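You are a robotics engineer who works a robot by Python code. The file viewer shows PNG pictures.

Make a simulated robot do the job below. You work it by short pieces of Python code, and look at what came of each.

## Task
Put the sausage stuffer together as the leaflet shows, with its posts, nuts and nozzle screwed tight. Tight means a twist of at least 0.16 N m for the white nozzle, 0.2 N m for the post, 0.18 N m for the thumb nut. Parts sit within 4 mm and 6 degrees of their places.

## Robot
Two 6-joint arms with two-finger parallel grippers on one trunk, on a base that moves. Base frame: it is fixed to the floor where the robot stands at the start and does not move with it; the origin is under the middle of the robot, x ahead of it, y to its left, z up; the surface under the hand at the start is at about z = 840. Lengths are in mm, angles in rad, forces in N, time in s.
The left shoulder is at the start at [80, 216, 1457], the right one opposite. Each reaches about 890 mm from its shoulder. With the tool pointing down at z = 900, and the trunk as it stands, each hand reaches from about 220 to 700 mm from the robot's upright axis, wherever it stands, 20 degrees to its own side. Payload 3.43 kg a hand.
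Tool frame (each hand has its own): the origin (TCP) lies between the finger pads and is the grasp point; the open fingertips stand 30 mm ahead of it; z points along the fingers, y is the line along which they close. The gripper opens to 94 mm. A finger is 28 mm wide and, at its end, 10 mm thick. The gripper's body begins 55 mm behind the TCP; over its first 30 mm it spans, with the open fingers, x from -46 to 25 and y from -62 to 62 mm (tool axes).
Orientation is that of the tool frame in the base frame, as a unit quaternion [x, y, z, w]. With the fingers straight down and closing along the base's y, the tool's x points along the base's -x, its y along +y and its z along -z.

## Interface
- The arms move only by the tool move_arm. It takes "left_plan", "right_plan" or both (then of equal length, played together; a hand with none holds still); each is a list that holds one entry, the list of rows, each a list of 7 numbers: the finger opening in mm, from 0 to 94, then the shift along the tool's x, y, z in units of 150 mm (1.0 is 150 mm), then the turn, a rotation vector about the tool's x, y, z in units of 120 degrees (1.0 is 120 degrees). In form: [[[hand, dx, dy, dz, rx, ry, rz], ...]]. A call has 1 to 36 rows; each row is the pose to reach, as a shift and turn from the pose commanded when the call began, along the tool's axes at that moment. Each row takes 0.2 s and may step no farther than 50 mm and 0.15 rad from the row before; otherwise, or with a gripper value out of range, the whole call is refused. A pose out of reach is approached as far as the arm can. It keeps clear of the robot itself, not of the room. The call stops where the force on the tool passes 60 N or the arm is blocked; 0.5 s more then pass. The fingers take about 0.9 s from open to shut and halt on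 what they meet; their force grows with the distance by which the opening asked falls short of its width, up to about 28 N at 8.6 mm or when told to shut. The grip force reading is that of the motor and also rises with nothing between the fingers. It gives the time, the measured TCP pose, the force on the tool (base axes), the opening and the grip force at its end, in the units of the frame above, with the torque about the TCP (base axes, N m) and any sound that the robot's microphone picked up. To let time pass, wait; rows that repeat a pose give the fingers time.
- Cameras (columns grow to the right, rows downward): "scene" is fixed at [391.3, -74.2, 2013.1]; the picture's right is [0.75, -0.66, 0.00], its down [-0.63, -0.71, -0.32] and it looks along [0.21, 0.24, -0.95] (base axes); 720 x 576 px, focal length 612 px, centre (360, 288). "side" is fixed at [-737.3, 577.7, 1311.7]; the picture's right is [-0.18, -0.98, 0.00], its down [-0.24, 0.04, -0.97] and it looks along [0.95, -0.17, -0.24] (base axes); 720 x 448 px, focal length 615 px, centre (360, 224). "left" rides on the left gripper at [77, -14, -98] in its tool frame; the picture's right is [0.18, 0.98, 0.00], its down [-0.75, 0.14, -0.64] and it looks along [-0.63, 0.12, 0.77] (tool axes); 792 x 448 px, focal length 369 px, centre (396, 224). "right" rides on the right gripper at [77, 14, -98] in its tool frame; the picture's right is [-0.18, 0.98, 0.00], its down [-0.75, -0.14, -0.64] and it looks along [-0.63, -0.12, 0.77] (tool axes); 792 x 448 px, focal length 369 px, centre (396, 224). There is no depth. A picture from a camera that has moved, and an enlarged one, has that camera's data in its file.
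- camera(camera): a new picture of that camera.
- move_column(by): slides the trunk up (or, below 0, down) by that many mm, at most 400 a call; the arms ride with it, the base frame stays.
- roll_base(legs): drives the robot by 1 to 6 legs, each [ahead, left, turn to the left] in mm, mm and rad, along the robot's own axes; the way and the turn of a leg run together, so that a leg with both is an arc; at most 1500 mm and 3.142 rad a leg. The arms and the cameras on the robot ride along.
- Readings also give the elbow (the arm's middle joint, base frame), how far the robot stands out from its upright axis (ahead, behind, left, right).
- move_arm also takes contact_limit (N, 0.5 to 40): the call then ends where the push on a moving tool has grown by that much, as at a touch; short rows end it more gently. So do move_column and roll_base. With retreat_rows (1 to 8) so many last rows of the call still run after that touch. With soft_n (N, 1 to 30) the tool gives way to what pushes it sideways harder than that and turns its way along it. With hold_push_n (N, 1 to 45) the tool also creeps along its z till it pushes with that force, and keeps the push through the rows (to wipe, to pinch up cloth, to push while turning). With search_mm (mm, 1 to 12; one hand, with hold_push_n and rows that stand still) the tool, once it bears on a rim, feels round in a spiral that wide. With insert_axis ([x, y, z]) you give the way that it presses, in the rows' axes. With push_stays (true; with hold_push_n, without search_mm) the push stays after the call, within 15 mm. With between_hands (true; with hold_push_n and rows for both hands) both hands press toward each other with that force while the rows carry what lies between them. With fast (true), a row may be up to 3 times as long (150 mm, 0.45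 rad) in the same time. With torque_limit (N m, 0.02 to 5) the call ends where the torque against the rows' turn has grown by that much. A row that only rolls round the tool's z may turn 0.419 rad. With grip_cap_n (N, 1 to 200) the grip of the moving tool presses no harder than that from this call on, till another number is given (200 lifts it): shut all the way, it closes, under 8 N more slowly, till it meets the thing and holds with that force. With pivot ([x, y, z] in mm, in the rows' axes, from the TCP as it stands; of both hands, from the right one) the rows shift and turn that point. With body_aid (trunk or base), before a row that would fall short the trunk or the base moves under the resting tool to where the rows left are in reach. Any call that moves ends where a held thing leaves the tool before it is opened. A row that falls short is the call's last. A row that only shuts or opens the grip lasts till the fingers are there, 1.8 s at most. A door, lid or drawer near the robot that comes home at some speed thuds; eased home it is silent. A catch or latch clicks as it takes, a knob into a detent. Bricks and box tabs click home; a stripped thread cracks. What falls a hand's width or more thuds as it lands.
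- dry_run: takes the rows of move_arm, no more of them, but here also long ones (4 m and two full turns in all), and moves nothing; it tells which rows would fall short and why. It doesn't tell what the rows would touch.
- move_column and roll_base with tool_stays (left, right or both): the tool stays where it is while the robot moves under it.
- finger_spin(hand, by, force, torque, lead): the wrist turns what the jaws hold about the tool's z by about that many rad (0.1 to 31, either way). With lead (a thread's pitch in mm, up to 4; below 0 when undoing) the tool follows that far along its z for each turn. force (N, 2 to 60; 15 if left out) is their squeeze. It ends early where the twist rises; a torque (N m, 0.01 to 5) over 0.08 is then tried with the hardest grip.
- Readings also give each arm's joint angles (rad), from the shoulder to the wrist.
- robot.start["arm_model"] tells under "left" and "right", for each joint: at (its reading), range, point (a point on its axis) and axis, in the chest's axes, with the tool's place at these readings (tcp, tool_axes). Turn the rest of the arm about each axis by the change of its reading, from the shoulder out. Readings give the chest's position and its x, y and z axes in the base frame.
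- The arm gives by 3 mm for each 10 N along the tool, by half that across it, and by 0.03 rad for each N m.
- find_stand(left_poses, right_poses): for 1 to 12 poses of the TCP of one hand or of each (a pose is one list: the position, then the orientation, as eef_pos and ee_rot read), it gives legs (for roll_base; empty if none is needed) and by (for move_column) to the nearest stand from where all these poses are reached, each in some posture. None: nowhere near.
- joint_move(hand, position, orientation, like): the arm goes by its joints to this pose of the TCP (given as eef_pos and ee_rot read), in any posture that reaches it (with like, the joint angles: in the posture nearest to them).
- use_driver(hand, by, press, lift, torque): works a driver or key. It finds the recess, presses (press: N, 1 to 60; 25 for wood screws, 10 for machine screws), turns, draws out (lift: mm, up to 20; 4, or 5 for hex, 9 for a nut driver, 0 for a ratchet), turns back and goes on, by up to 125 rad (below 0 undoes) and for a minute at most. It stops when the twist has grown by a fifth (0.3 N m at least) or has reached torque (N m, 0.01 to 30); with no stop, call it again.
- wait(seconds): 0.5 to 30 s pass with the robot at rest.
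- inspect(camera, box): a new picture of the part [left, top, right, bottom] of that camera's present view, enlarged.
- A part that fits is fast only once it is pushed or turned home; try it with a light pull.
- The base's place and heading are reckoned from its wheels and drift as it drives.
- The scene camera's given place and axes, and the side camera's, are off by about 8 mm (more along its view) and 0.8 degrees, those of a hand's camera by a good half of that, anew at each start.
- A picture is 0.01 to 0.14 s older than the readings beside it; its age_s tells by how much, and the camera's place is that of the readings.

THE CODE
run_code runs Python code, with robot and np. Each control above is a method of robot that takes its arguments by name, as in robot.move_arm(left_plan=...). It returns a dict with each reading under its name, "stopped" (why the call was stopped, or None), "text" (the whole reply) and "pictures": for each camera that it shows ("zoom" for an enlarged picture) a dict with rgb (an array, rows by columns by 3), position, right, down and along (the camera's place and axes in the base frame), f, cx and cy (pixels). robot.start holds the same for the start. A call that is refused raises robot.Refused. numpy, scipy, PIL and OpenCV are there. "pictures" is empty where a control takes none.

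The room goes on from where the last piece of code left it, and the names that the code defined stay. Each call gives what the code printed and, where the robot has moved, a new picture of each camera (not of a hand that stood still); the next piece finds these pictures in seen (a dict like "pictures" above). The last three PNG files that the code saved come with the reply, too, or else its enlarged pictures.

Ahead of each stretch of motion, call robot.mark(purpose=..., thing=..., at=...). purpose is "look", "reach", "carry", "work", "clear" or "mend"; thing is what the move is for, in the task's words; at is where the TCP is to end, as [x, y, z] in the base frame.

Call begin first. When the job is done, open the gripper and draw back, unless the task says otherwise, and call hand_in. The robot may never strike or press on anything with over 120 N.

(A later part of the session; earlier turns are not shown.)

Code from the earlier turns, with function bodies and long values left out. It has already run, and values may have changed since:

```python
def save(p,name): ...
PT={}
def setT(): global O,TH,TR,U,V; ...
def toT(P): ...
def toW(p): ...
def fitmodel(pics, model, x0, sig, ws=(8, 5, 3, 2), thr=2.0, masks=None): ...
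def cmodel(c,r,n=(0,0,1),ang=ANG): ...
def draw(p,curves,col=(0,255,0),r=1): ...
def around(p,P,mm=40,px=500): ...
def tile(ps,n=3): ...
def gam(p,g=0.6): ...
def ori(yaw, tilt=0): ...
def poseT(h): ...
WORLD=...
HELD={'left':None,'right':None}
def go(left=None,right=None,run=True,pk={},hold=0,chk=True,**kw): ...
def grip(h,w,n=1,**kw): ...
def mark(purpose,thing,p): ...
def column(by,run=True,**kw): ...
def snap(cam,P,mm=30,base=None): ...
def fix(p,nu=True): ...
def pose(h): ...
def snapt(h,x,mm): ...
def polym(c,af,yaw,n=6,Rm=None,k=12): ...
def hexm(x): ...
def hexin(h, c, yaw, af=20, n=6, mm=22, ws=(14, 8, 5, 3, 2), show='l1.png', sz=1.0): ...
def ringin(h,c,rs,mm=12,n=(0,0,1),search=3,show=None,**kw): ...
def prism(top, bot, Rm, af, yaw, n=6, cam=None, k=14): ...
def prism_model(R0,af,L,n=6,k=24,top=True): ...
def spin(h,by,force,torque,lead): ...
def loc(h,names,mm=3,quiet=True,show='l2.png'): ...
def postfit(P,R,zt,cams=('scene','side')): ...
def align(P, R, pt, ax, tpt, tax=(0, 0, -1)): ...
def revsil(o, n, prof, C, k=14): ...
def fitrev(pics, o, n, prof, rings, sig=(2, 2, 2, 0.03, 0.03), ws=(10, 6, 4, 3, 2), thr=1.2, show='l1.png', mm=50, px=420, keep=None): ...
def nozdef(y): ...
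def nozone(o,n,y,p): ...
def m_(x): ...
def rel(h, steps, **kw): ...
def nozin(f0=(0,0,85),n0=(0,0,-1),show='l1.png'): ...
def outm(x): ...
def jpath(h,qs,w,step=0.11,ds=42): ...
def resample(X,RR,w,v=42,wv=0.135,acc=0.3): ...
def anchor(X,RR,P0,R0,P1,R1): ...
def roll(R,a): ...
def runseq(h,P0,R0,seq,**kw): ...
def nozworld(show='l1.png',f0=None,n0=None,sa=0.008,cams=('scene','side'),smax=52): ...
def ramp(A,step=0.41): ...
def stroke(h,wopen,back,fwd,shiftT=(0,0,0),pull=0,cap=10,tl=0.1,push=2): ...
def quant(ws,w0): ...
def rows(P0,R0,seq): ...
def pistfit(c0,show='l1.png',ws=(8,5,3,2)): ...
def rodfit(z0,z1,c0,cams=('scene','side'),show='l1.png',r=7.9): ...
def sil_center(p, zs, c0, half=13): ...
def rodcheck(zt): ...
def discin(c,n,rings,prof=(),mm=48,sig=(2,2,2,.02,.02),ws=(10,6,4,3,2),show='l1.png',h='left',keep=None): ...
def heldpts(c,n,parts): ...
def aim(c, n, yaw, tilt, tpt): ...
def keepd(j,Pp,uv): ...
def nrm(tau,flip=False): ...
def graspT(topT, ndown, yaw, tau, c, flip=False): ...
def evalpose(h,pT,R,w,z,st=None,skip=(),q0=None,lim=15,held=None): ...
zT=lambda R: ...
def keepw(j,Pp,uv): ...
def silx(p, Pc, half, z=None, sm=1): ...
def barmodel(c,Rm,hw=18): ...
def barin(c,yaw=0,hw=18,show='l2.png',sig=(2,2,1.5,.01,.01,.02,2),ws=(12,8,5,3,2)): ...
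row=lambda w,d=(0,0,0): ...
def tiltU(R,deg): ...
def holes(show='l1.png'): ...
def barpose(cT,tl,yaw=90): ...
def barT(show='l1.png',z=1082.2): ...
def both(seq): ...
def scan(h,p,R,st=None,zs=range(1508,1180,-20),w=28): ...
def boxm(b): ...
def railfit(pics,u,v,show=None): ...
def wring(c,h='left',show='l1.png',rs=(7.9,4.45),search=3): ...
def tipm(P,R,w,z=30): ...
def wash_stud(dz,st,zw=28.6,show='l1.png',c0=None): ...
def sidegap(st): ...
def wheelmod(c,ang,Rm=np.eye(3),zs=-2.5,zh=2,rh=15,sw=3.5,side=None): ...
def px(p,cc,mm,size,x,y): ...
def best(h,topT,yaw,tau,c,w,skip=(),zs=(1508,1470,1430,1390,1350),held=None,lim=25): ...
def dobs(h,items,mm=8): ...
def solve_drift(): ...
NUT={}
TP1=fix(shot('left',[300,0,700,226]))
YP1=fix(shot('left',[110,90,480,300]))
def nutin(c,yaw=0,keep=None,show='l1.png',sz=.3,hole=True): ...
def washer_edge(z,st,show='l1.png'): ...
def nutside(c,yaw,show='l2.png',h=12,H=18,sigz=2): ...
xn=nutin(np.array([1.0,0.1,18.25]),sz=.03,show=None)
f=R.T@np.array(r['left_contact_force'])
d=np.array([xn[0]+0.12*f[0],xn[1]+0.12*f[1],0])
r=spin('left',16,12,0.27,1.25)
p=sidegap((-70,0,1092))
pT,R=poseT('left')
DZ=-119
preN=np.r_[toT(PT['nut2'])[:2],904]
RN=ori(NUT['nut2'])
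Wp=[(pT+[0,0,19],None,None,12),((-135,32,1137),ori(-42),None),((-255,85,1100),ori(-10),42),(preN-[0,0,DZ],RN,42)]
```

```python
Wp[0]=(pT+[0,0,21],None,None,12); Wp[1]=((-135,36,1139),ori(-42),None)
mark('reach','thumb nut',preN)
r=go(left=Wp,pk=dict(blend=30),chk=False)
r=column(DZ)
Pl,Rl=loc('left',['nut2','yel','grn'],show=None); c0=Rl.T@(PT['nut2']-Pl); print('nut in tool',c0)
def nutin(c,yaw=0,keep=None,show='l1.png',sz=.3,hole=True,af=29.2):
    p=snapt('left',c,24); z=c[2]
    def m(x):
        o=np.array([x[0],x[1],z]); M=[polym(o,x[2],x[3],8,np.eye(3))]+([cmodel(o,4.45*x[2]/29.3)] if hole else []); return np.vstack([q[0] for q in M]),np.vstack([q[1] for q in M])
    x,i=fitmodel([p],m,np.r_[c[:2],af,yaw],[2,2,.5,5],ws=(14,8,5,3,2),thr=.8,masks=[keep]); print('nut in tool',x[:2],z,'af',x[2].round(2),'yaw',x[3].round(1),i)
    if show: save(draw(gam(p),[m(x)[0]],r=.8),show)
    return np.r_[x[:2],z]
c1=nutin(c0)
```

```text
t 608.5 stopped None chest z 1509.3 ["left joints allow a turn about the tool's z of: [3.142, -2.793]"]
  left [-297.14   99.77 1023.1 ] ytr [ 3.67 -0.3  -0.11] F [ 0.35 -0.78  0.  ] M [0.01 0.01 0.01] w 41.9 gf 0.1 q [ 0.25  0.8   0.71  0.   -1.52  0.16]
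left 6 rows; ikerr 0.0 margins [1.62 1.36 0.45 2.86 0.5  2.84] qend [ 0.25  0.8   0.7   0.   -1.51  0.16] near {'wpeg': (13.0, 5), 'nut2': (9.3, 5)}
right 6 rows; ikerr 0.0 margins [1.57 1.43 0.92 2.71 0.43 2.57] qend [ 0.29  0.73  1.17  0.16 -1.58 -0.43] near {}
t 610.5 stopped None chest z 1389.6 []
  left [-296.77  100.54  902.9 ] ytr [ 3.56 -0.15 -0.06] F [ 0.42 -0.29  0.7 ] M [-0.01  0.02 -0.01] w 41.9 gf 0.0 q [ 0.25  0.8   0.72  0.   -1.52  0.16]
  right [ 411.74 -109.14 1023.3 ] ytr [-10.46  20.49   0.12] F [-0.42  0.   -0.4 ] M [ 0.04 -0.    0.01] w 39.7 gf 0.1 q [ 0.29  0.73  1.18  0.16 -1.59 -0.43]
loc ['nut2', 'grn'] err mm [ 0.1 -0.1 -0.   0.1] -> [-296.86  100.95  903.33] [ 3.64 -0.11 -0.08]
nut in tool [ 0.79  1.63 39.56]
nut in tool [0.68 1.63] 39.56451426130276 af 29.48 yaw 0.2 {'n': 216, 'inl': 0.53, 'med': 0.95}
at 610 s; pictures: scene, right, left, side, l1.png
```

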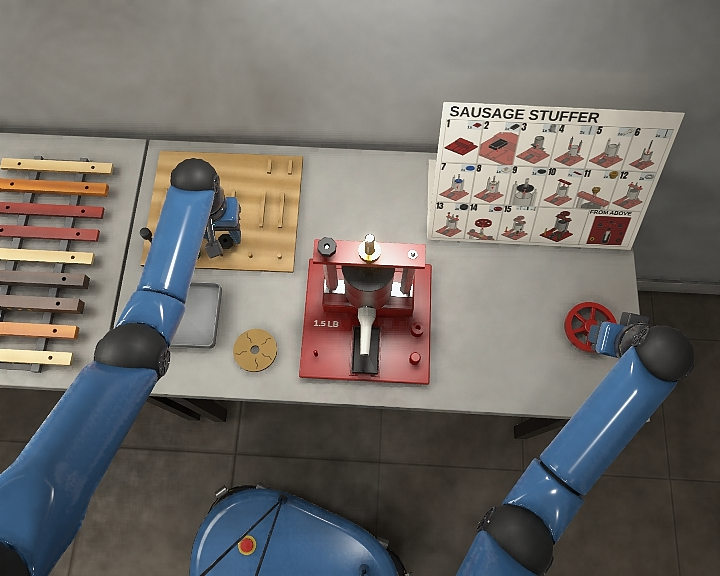

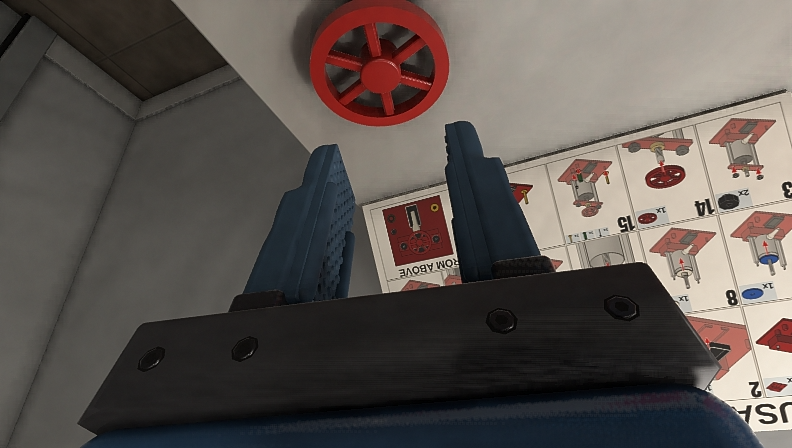

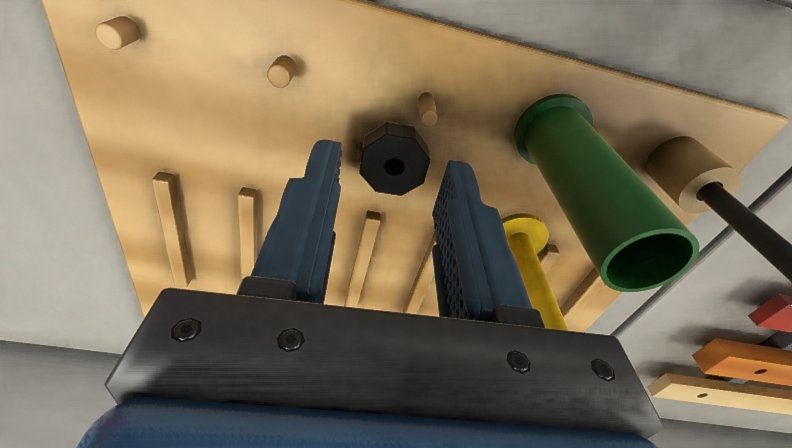

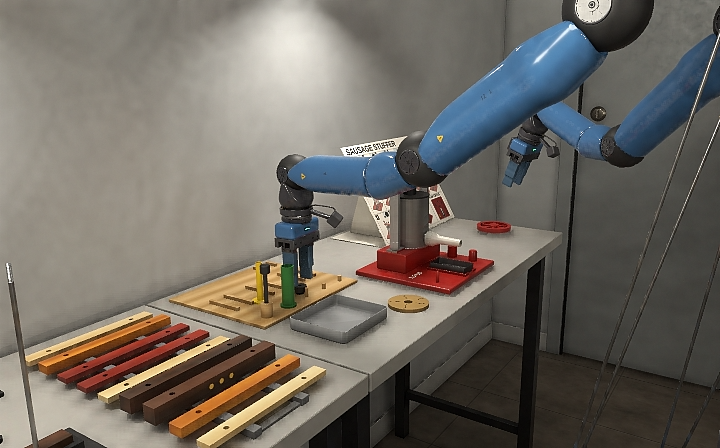

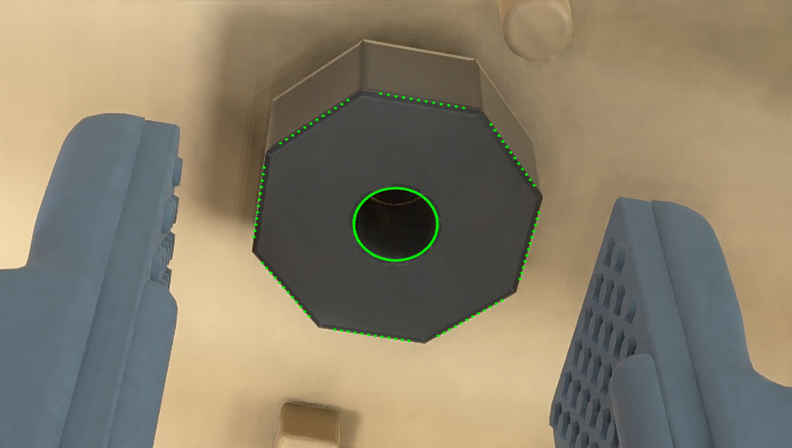

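```python
P,R=pose('left'); t0=toT(P+R@np.array([0.7,1.6,0])); t=t0+[0,0,-20.7]
r=go(left=[(t0+[0,0,-7],None,None,4),(t,None,None,4)],contact_limit=4)
Pl,Rl=loc('left',['nut2','grn'],show=None); c0=Rl.T@(PT['nut2']-Pl); c1=nutin(c0,show=None)
assert abs(c1[0])<2 and abs(c1[1])<2 and r['stopped'] is None
r=rel('left',[(42,c1[0],c1[1],0,0,0,0),(15,c1[0],c1[1],0,0,0,0)],grip_cap_n=7)
r=grip('left',15,grip_cap_n=16)
cn=nutin(np.array([0,0,c1[2]]))
WORLD.pop('nut2',None); HELD['left']=heldpts(cn,np.array([0,0,1.]),[(16,0,12),(8.5,12,18)])
Rt=ori(117); tg=np.array([70,0,1119.5])-TR.T@(Rt@cn); pT,R=poseT('left')
Wp=[(pT+[0,0,60],None,None,18),((-150,105,1050),ori(45),None),((-5,66,1135),ori(92),None),(tg+[-22,26,4],ori(112),None,25),(tg,Rt,None,12)]
s=go(left=Wp,run=False,pk=dict(blend=35,v=38))
```

```text
left 6 rows; ikerr 0.0 margins [1.62 1.33 0.34 2.86 0.51 2.84] qend [ 0.25  0.83  0.59  0.   -1.42  0.16] near {'wpeg': (12.6, 1), 'nut2': (4.0, 5), 'board': (7.6, 5), 'grn': (7.0, 5), 'table': (14.3, 5)}
t 612.0 stopped None chest z 1389.5 ["left joints allow a turn about the tool's z of: [3.142, -2.793]"]
  left [-299.48   99.45  883.7 ] ytr [ 3.56 -0.2  -0.16] F [-0.42  0.15  0.  ] M [0.01 0.01 0.  ] w 41.9 gf 0.0 q [ 0.26  0.82  0.62  0.   -1.44  0.16]
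loc ['nut2', 'grn'] err mm [ 0.1 -0.1 -0.1  0.1] -> [-298.96   99.79  883.31] [ 3.69 -0.26 -0.13]
nut in tool [-0.34 -0.6 ] 19.539918497640077 af 29.51 yaw 0.1 {'n': 216, 'inl': 0.47, 'med': 1.05}
t 613.7 stopped None chest z 1389.5 ["left joints allow a turn about the tool's z of: [3.142, -2.793]"]
  left [-298.43   98.8   884.6 ] ytr [ 3.67  0.16 -0.2 ] F [ 0.78 -0.08  0.1 ] M [-0.   -0.03  0.01] w 29.2 gf 7.3 q [ 0.25  0.81  0.64  0.   -1.44  0.16]
t 614.2 stopped None chest z 1389.5 ["left joints allow a turn about the tool's z of: [3.142, -2.793]"]
  left [-298.21   99.29  884.6 ] ytr [3.67 0.   0.  ] F [ 0.63 -0.22  0.5 ] M [-0.01  0.01 -0.02] w 29.1 gf 16.5 q [ 0.25  0.81  0.64  0.   -1.44  0.16]
nut in tool [-0.84  0.22] 19.539918497640077 af 29.34 yaw 0.3 {'n': 212, 'inl': 0.65, 'med': 0.76}
left 23 rows; ikerr 0.0 margins [1.51 0.99 0.42 2.86 0.09 0.25] qend [-0.36  1.14  0.78  0.   -1.92  2.75] near {'table': (13.8, 0), 'board': (7.1, 0), 'grn': (13.1, 0), 'wpeg': (6.2, 0), 'psR': (6.2, 21)}
every row is in reach
at 614 s; pictures: scene, left, side, l1.png
```

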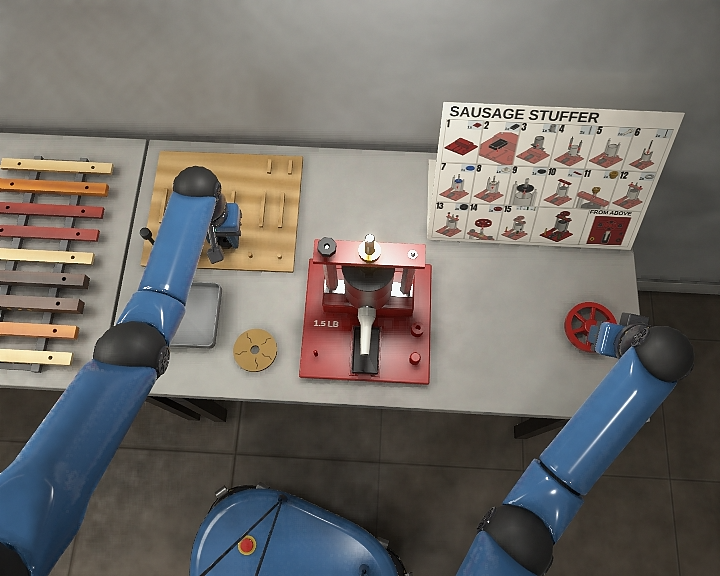

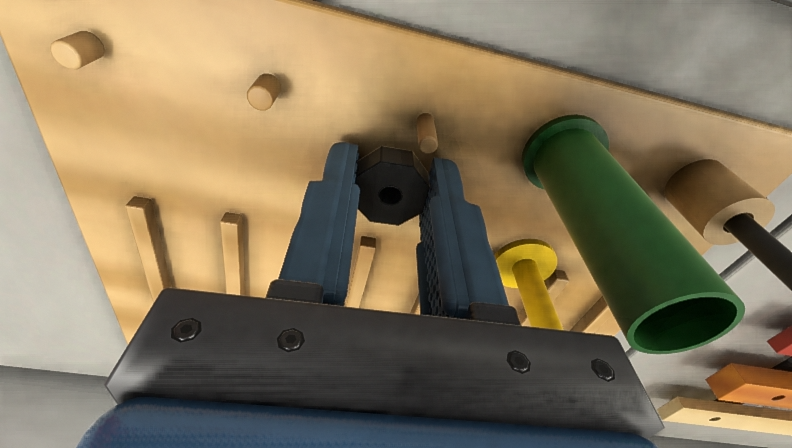

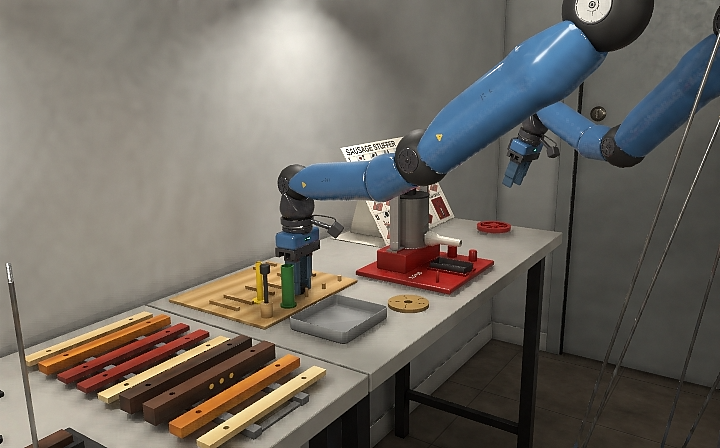

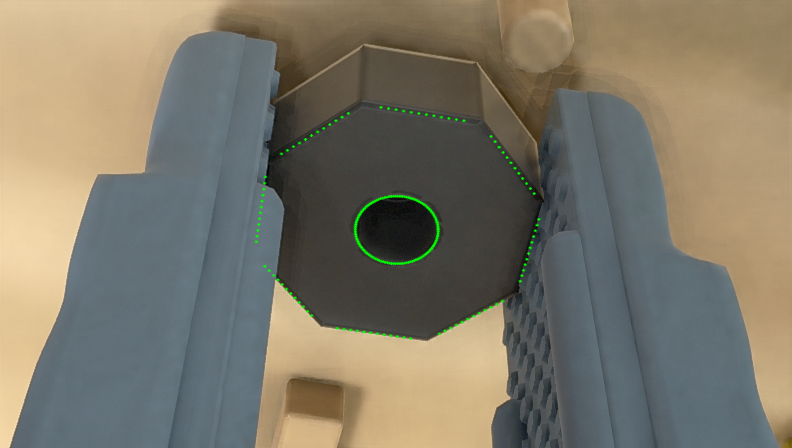

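```python
mark('carry','thumb nut',tg)
r=go(left=Wp,pk=dict(blend=35,v=38),chk=False)
P,R=pose('left'); c=P+R@cn; print('nut by readings',toT(c))
x=nutside(c,117.3,sigz=3)
ph=snapt('left',[5,0,45],36); save(gam(ph,.8),'l1.png')
```

```text
t 619.4 stopped None chest z 1389.5 ["left joints allow a turn about the tool's z of: [5.76, -0.175]"]
  left [  70.87    1.44 1138.2 ] ytr [116.75  -0.03   0.23] F [-0.28 -0.14 -0.5 ] M [0.02 0.04 0.02] w 29.1 gf 16.9 q [-0.36  1.14  0.78  0.01 -1.92  2.75]
nut by readings [  69.93    0.6  1118.59]
nut top [  69.84    1.92 1119.21] knob 11.766734892613572 height 17.88522156690459 {'n': 148, 'inl': 0.86, 'med': 0.16}
at 619 s; pictures: scene, left, side, l2.png, l1.png
```

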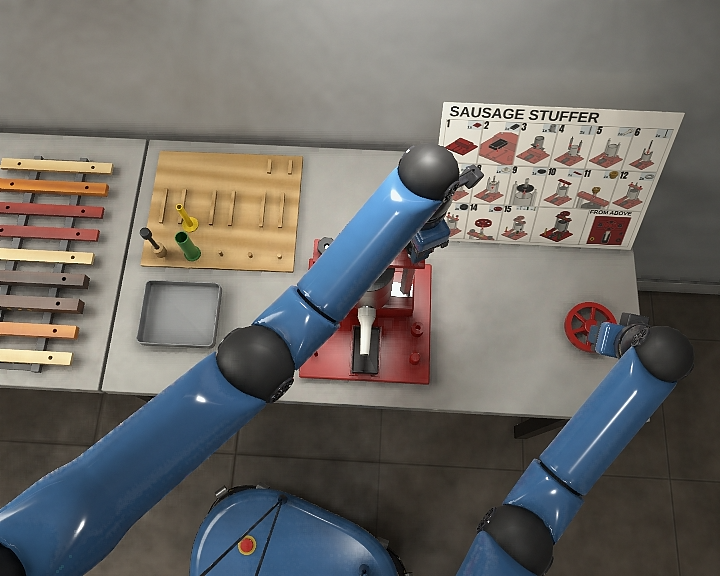

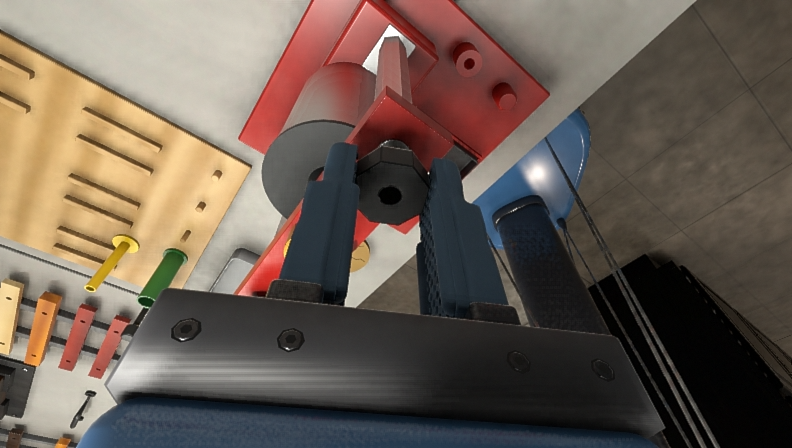

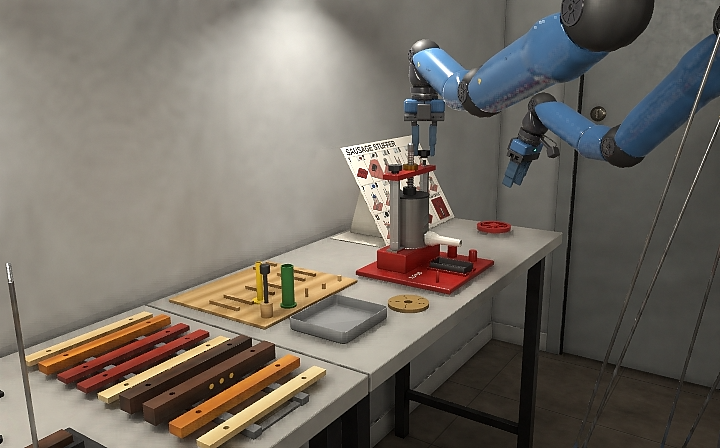

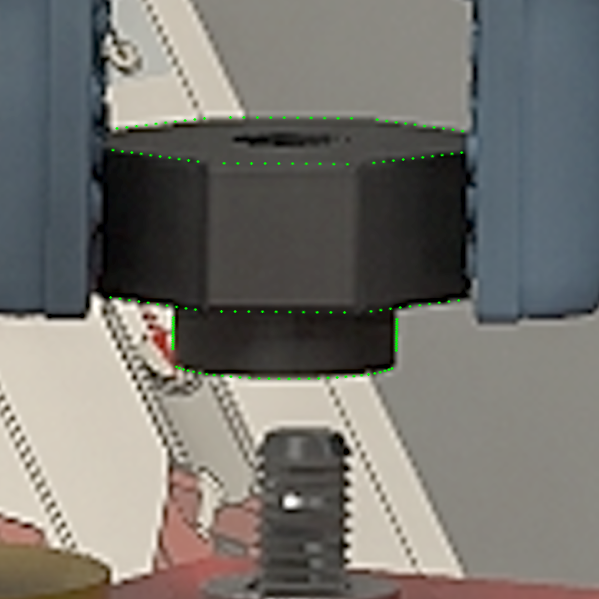

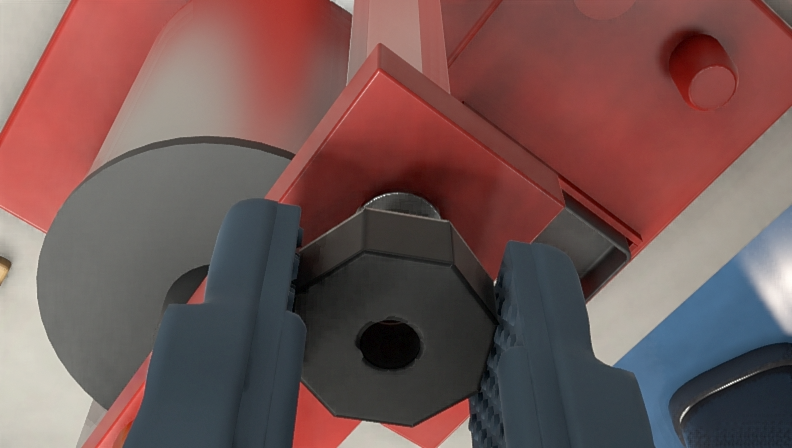

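```python
zn=19.3; cn=nutin(np.array([-.7,0.2,zn]),show=None)
xw=washer_edge(zn+1119.2-1083.4,(70,0,1083.4)); print('shift in tool',xw-cn[:2])
Pl,Rl=loc('left',['sock','gpeg','yel'],show=None); print('stud by landmarks',Rl.T@(toW((70,0,1096))-Pl),'nut',toT(Pl+Rl@cn))
```

```text
nut in tool [-0.77  0.16] 19.3 af 29.18 yaw -0.1 {'n': 216, 'inl': 0.58, 'med': 0.82}
washer in tool [-2.49  1.77] pred [-1.02  0.62 54.73] {'n': 50, 'inl': 0.9, 'med': 0.47}
shift in tool [-1.73  1.61]
loc ['sock', 'gpeg', 'yel'] err mm [-0.  -0.2  0.   0.2 -0.  -0. ] -> [  70.8     2.58 1137.68] [116.76  -0.     0.33]
stud by landmarks [-1.88  1.71 41.7 ] nut [  70.24    2.   1118.39]
at 619 s; pictures: l1.png
```

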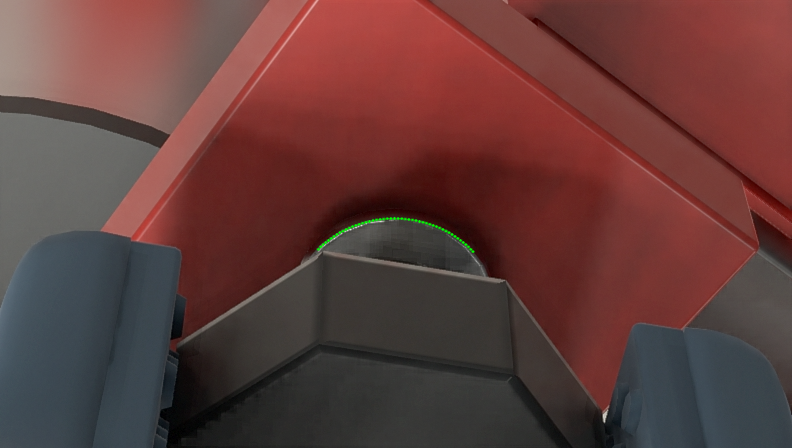

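```python
P,R=pose('left'); t=toT(P+R@np.array([-1.5,1.5,3]))
r=go(left=[(t,None,None,2)],chk=False)
Pl,Rl=loc('left',['sock','gpeg','yel'],show=None); c=Pl+Rl@cn; print('nut by landmarks',toT(c))
x=nutside(c,117,sigz=2); zt=toT(c)[2]+x[2]
xw=washer_edge(zn+zt-1083.4,(70,0,1083.4)); print('shift in tool',xw-cn[:2])
```

```text
t 620.1 stopped None chest z 1389.5 ["left joints allow a turn about the tool's z of: [5.76, -0.175]"]
  left [  70.19   -1.31 1134.2 ] ytr [116.75  -0.03   0.23] F [ 0.21 -0.07 -0.1 ] M [-0.   -0.01  0.01] w 29.1 gf 16.0 q [-0.36  1.12  0.8   0.01 -1.92  2.75]
loc ['sock', 'gpeg', 'yel'] err mm [-0.  -0.2  0.   0.2 -0.  -0. ] -> [  70.05   -0.02 1134.15] [116.72  -0.05   0.28]
nut by landmarks [  69.5    -0.59 1114.85]
nut top [  69.49   -0.23 1115.5 ] knob 11.704489612715275 height 17.876262534070666 {'n': 148, 'inl': 0.93, 'med': 0.24}
washer in tool [-0.93  0.07] pred [-0.08 -0.3  50.75] {'n': 50, 'inl': 0.82, 'med': 0.45}
shift in tool [-0.16 -0.09]
at 620 s; pictures: scene, left, side, l2.png, l1.png
```

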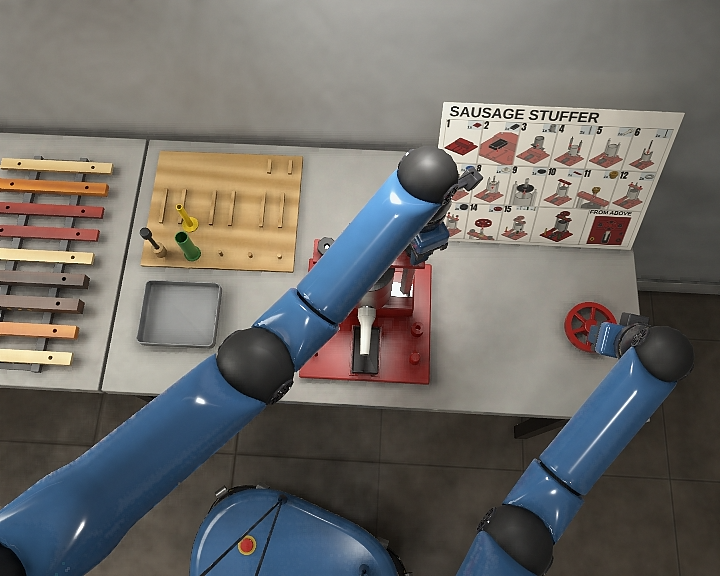

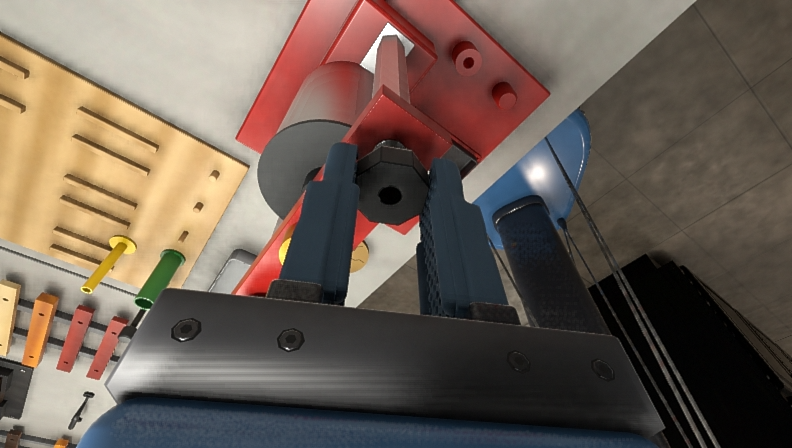

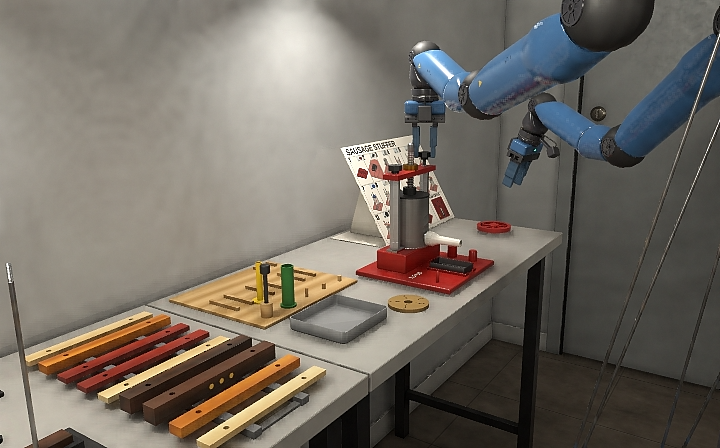

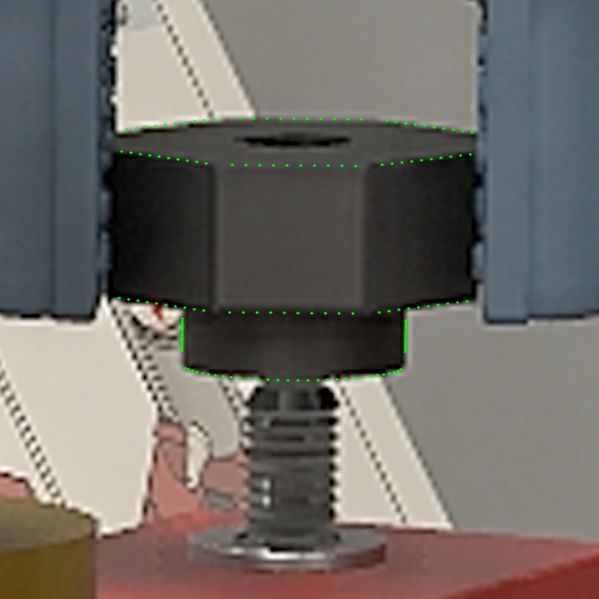

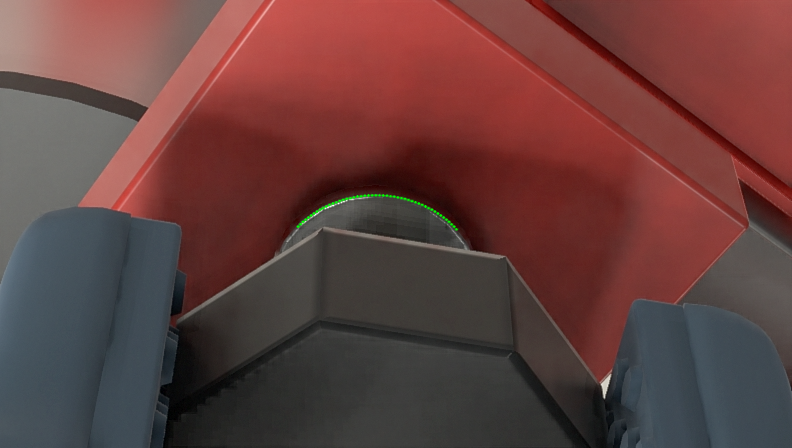

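```python
pT,R=poseT('left'); z0=pT[2]
r=go(left=[(pT+[0,0,-11],None,None,1.5)],chk=False,contact_limit=4)
pT,R=poseT('left'); print('sank',z0-pT[2])
p=sidegap((70,0,1096)); save(gam(around(p,toW((70,0,1096)),24,600),.7),'l2.png')
```

```text
t 622.3 stopped stopped in row 8 (left hand): the force on the tool changed by as much as was asked; the commanded pose now lies on the row's line, as far along as the tool got chest z 1389.5 ["left joints allow a turn about the tool's z of: [5.76, -0.175]", "stopped in row 8 (left hand): the force on the tool changed by as much as was asked; the commanded pose now lies on the row's line, as far along as the tool got"]
  left [  70.39   -1.95 1125.5 ] ytr [116.75  -0.03   0.23] F [-0.15 -0.85 -1.2 ] M [-0.02  0.04 -0.01] w 29.1 gf 15.8 q [-0.36  1.11  0.79  0.01 -1.91  2.75]
sank 8.81707570267099
at 622 s; pictures: scene, left, side, l2.png
```

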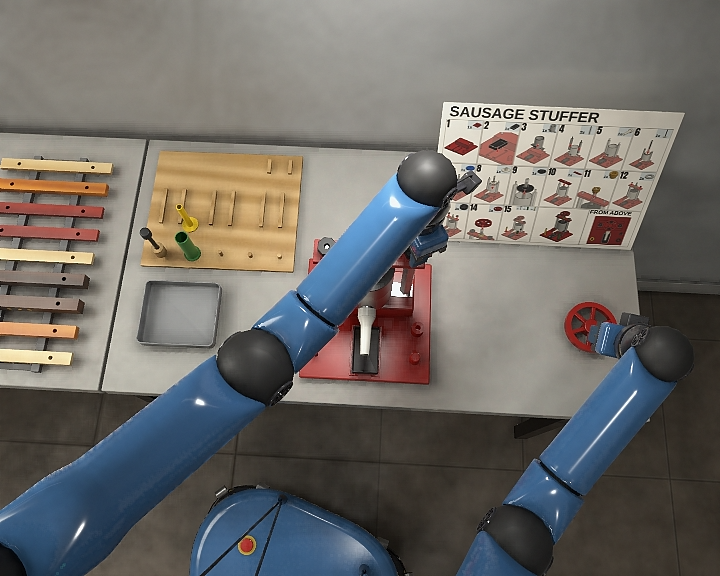

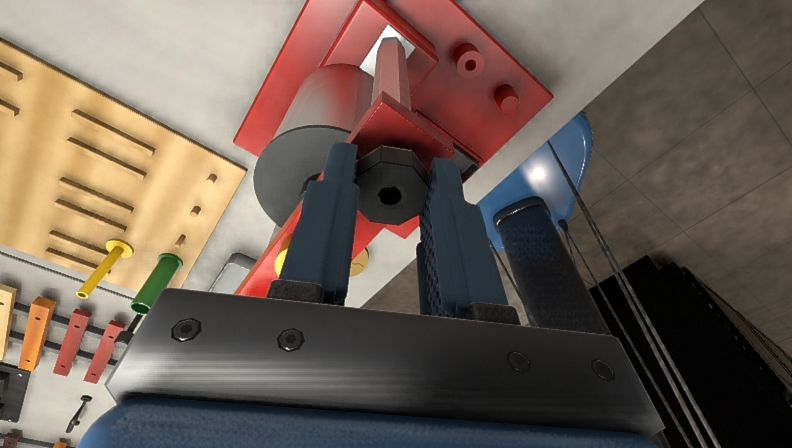

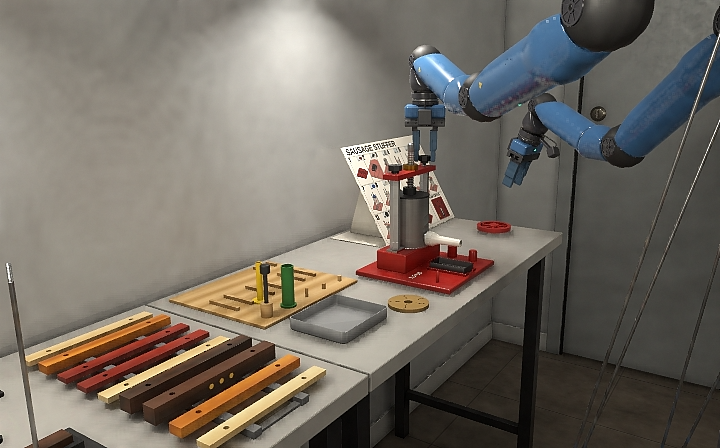

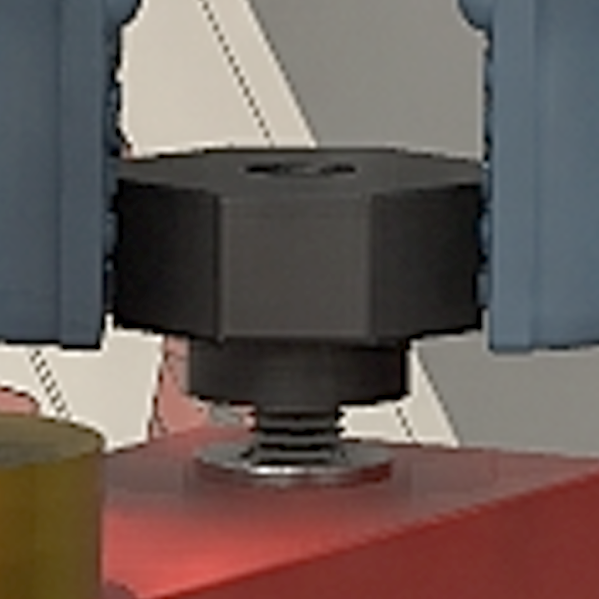

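```python
mark('work','thumb nut',(70,0,1120))
A=7*np.pi/4; z0=poseT('left')[0][2]
r=rel('left',[(15,0,0,0,0,0,a) for a in ramp(A)],torque_limit=0.1,hold_push_n=3,pivot=[-0.7,0.1,0])
print('sank',z0-poseT('left')[0][2])
c1=nutin(np.array([-.7,0.2,zn]),show=None); P,R=pose('left'); f=R.T@np.array(r['left_contact_force']); print(f)
sh=TR.T@R@np.array([c1[0]+0.12*f[0],c1[1]+0.12*f[1],0]); print(sh)
if r['stopped'] is None:
    r=stroke('left',39,A,A,shiftT=sh,cap=14,tl=0.1,push=2); print('sank',z0-poseT('left')[0][2])
c1=nutin(np.array([0,0.2,zn]),show=None)
p=sidegap((70,0,1092)); save(gam(around(p,toW((70,0,1092)),24,600),.7),'l2.png')
```

```text
t 626.4 stopped None chest z 1389.3 ["left joints allow a turn about the tool's z of: [0.175, -5.76]"]
  left [  69.31   -3.14 1125.  ] ytr [161.67   0.25   0.06] F [-1.36 -2.32  2.3 ] M [-0.01  0.01  0.05] w 29.1 gf 16.6 q [-0.36  1.11  0.78  0.   -1.9  -2.75]
sank 1.611580569337093
nut in tool [-0.79  0.16] 19.3 af 29.15 yaw 0.3 {'n': 216, 'inl': 0.65, 'med': 0.66}
[-2.64 -0.56 -2.29]
[-0.26 -1.08  0.01]
t 628.0 stopped None chest z 1388.5 ["left joints allow a turn about the tool's z of: [0.175, -5.76]"]
  left [  70.32   -2.16 1124.  ] ytr [161.56   0.25   0.06] F [-0.28 -0.14 -0.8 ] M [ 0.02  0.01 -0.01] w 38.7 gf 0.1 q [-0.36  1.11  0.79  0.   -1.9  -2.75]
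t 631.4 stopped None chest z 1388.5 ["left joints allow a turn about the tool's z of: [5.76, -0.175]"]
  left [  69.4    -2.22 1124.3 ] ytr [117.1   -0.05   0.34] F [-0.15 -0.71  0.2 ] M [-0.01  0.02  0.01] w 38.7 gf 0.0 q [-0.36  1.11  0.79  0.01 -1.9   2.75]
t 632.5 stopped None chest z 1388.5 ["left joints allow a turn about the tool's z of: [5.76, -0.175]"]
  left [  69.18   -2.29 1123.8 ] ytr [116.99  -0.02   0.11] F [-0.01 -0.57  0.1 ] M [-0.03  0.   -0.02] w 29.1 gf 13.4 q [-0.36  1.11  0.8   0.   -1.9   2.75]
t 636.6 stopped None chest z 1388.5 ["left joints allow a turn about the tool's z of: [0.175, -5.76]"]
  left [  69.46   -2.72 1122.5 ] ytr [161.78   0.25   0.06] F [ 2.33 -0.52  3.9 ] M [-0.03 -0.01  0.02] w 29.1 gf 13.0 q [-0.36  1.11  0.79  0.   -1.9  -2.75]
sank 3.3861192100450808
nut in tool [-1.68  0.36] 19.3 af 29.54 yaw 0.4 {'n': 216, 'inl': 0.57, 'med': 0.8}
at 637 s; pictures: scene, left, side, l2.png
```

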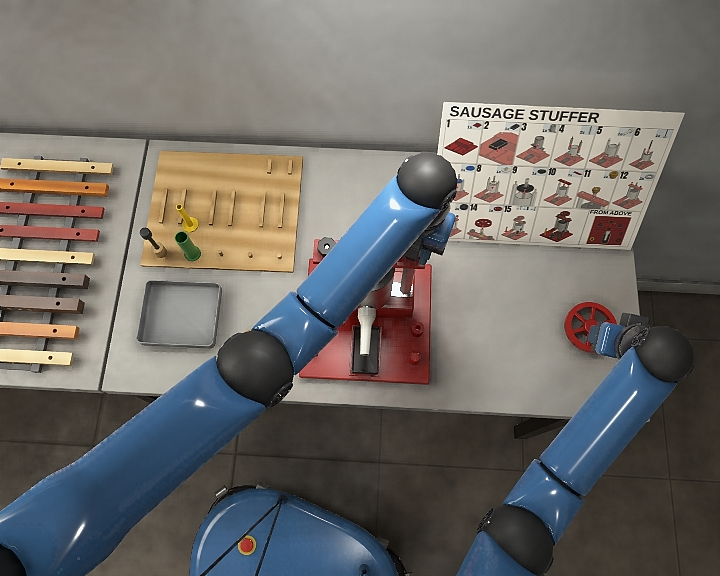

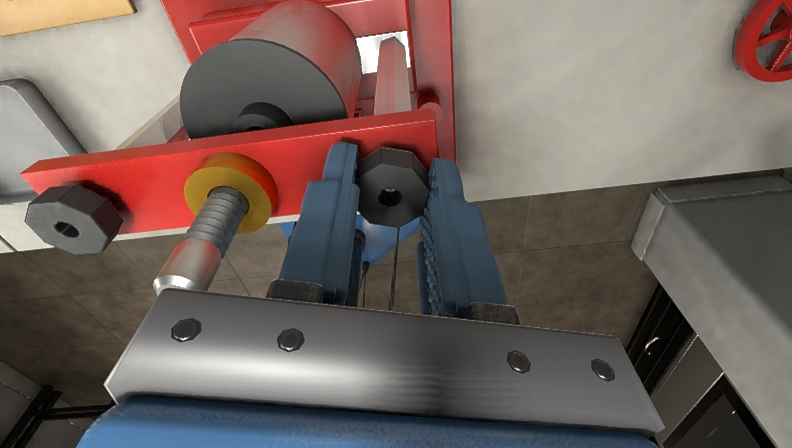

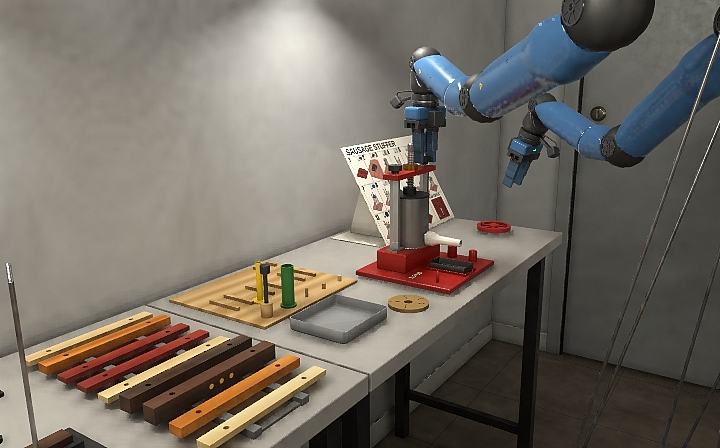

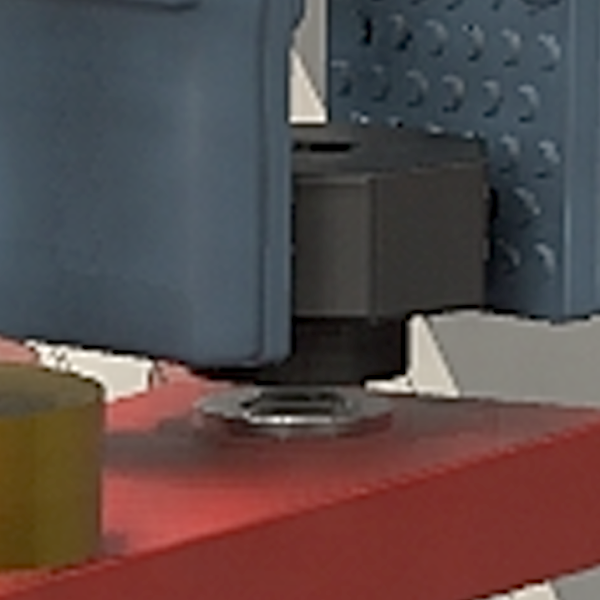

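```python
for k in range(2):
    r=stroke('left',39,A,A,pull=0.7,cap=14,tl=0.1,push=2); print('sank',z0-poseT('left')[0][2])
    if r['stopped']: break
p=sidegap((70,0,1092)); save(gam(around(p,toW((70,0,1092)),24,600),.7),'l1.png')
r=rel('left',[(39,0,0,0,0,0,0),(39,0,0,-0.7,0,0,0)])
r=spin('left',14,12,0.27,1.25)
p=sidegap((70,0,1092)); save(gam(around(p,toW((70,0,1092)),24,600),.7),'l2.png')
```

```text
t 637.4 stopped None chest z 1388.5 ["left joints allow a turn about the tool's z of: [0.175, -5.76]"]
  left [  68.98   -1.51 1120.2 ] ytr [161.78   0.25   0.06] F [ 0.14 -0.14 -0.4 ] M [ 0.01  0.06 -0.01] w 39.0 gf 0.0 q [-0.36  1.1   0.8   0.   -1.9  -2.75]
t 640.8 stopped None chest z 1388.5 ["left joints allow a turn about the tool's z of: [5.76, -0.175]"]
  left [  68.64   -0.86 1121.9 ] ytr [117.22  -0.02   0.11] F [0.22 0.78 0.6 ] M [-0.01  0.   -0.02] w 39.0 gf 0.0 q [-0.36  1.1   0.8   0.   -1.9   2.75]
t 642.3 stopped None chest z 1388.5 ["left joints allow a turn about the tool's z of: [5.76, -0.175]"]
  left [  69.13   -0.94 1121.4 ] ytr [116.88   0.11   0.02] F [-1.2   0.36 -0.3 ] M [ 0.04  0.02 -0.01] w 28.9 gf 12.7 q [-0.36  1.1   0.79  0.   -1.9   2.75]
t 646.4 stopped None chest z 1388.5 ["left joints allow a turn about the tool's z of: [0.175, -5.76]"]
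  left [  69.91   -1.17 1119.8 ] ytr [161.78   0.14   0.08] F [2.15 2.81 1.2 ] M [-0.01 -0.02  0.04] w 28.9 gf 12.4 q [-0.36  1.1   0.8   0.   -1.9  -2.75]
sank 5.9452609309537365
t 647.7 stopped None chest z 1388.5 ["left joints allow a turn about the tool's z of: [0.175, -5.76]"]
  left [  68.77   -1.57 1118.8 ] ytr [161.78   0.25   0.06] F [ 0.98 -0.57  0.1 ] M [-0.01  0.01  0.01] w 39.1 gf 0.0 q [-0.36  1.1   0.79  0.   -1.9  -2.75]
t 651.1 stopped None chest z 1388.5 ["left joints allow a turn about the tool's z of: [5.76, -0.175]"]
  left [  67.86   -0.92 1120.2 ] ytr [117.1   -0.05   0.34] F [-0.49  0.5   0.4 ] M [ 0.01 -0.01 -0.02] w 39.1 gf 0.0 q [-0.36  1.11  0.79  0.01 -1.89  2.75]
t 652.0 stopped None chest z 1388.5 ["left joints allow a turn about the tool's z of: [5.76, -0.175]"]
  left [  69.47   -1.87 1120.2 ] ytr [116.88  -0.23  -0.03] F [ 0.62 -2.06  1.8 ] M [ 0.01 -0.06 -0.03] w 29.3 gf 13.1 q [-0.36  1.1   0.81  0.   -1.9   2.75]
t 656.1 stopped None chest z 1389.5 ["left joints allow a turn about the tool's z of: [0.175, -5.76]"]
  left [  70.59   -2.87 1118.6 ] ytr [161.89  -0.22   0.05] F [ 1.32 -2.49  2.9 ] M [ 0.04 -0.04  0.02] w 29.2 gf 12.3 q [-0.36  1.1   0.79  0.   -1.89 -2.75]
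sank 7.158916760217835
t 657.1 stopped None chest z 1389.5 ["left joints allow a turn about the tool's z of: [0.175, -5.76]"]
  left [  68.28   -1.35 1119.4 ] ytr [161.78  -0.22   0.05] F [0.64 0.63 0.6 ] M [-0.01  0.02  0.  ] w 39.2 gf 0.1 q [-0.36  1.1   0.8  -0.   -1.9  -2.75]
t 691.2 stopped the twist at the wrist rose to the torque asked for chest z 1389.2 ['fingers rolled: 3.7', 'strokes: 4', 'stopped: the twist at the wrist rose to the torque asked for']
  left [  69.99   -0.53 1117.2 ] ytr [ 3.05 -0.57  0.13] F [-0.71 -0.7  -0.9 ] M [-0.01  0.01  0.03] w 45.0 gf 0.0 q [-0.36  1.11  0.76  0.01 -1.89  0.76]
at 691 s; pictures: scene, left, side, l1.png, l2.png
```

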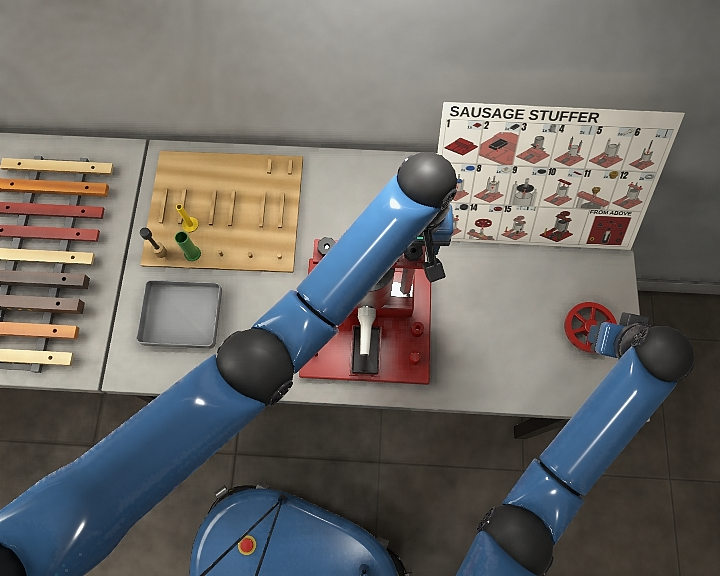

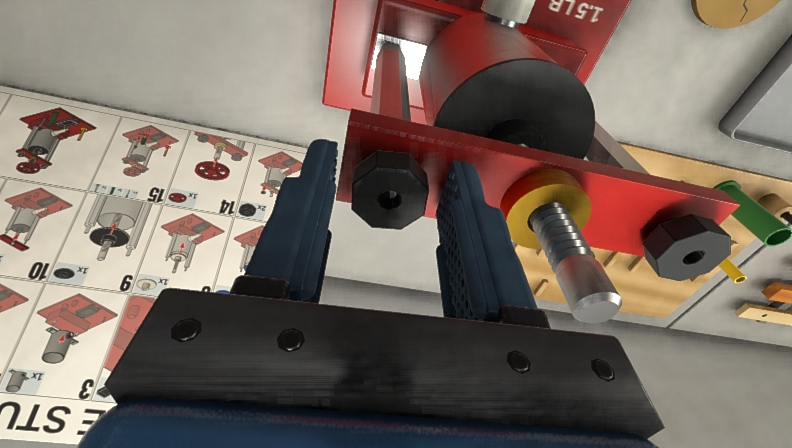

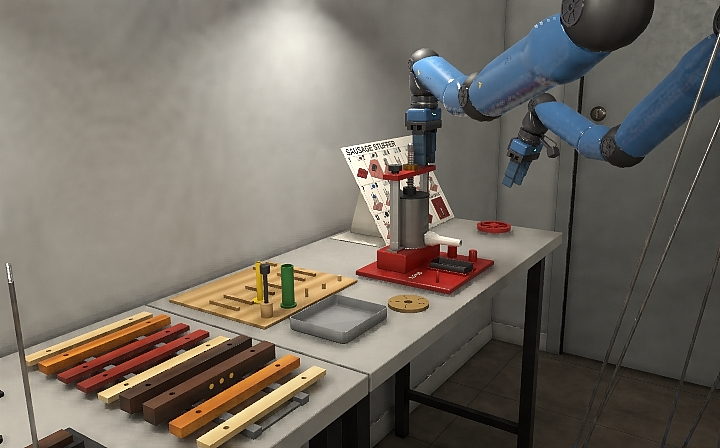

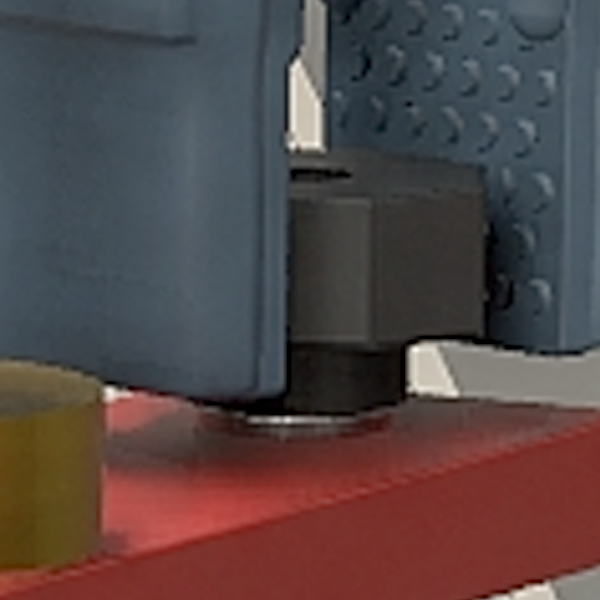

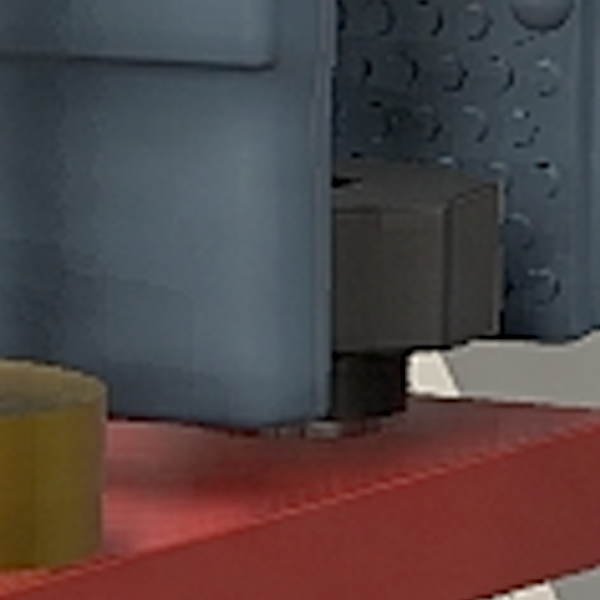

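```python
HELD['left']=None; WORLD['nutR']=('c',70,0,16,1082,1101.5)
ct=toW((-429.7,73.3,951)); pS=fix(snap('scene',ct-[0,0,50],70)); pD=fix(snap('side',ct-[0,0,50],65))
o_,n_,i=fitrev([pD,pS],ct,[0,0,-1],[[(5,11),(17,11)],[(26,4.5),(75,4.5)]],[(0,7,0)],sig=(2,2,1,.03,.03),show='l1.png',mm=62,px=640); print('tamper',toT(o_),n_,i)
pG=fix(snap('side',PT['grn']-[0,0,45],55)); pY=fix(snap('side',PT['yel']-[0,0,45],55))
save(tile([gam(around(pD,ct-[0,0,52],60,700),.7),gam(around(pG,PT['grn']-[0,0,45],52,700),.8)],2),'l2.png')
save(np.vstack([gam(TP1,.7)['rgb'],gam(YP1,.8)['rgb']]),'l3.png')
```

```text
tamper [-429.36   73.24  950.24] [-0.02  0.03 -1.  ] {'n': 193, 'inl': 0.54, 'med': 0.86}
at 691 s; pictures: l1.png, l2.png, l3.png
```

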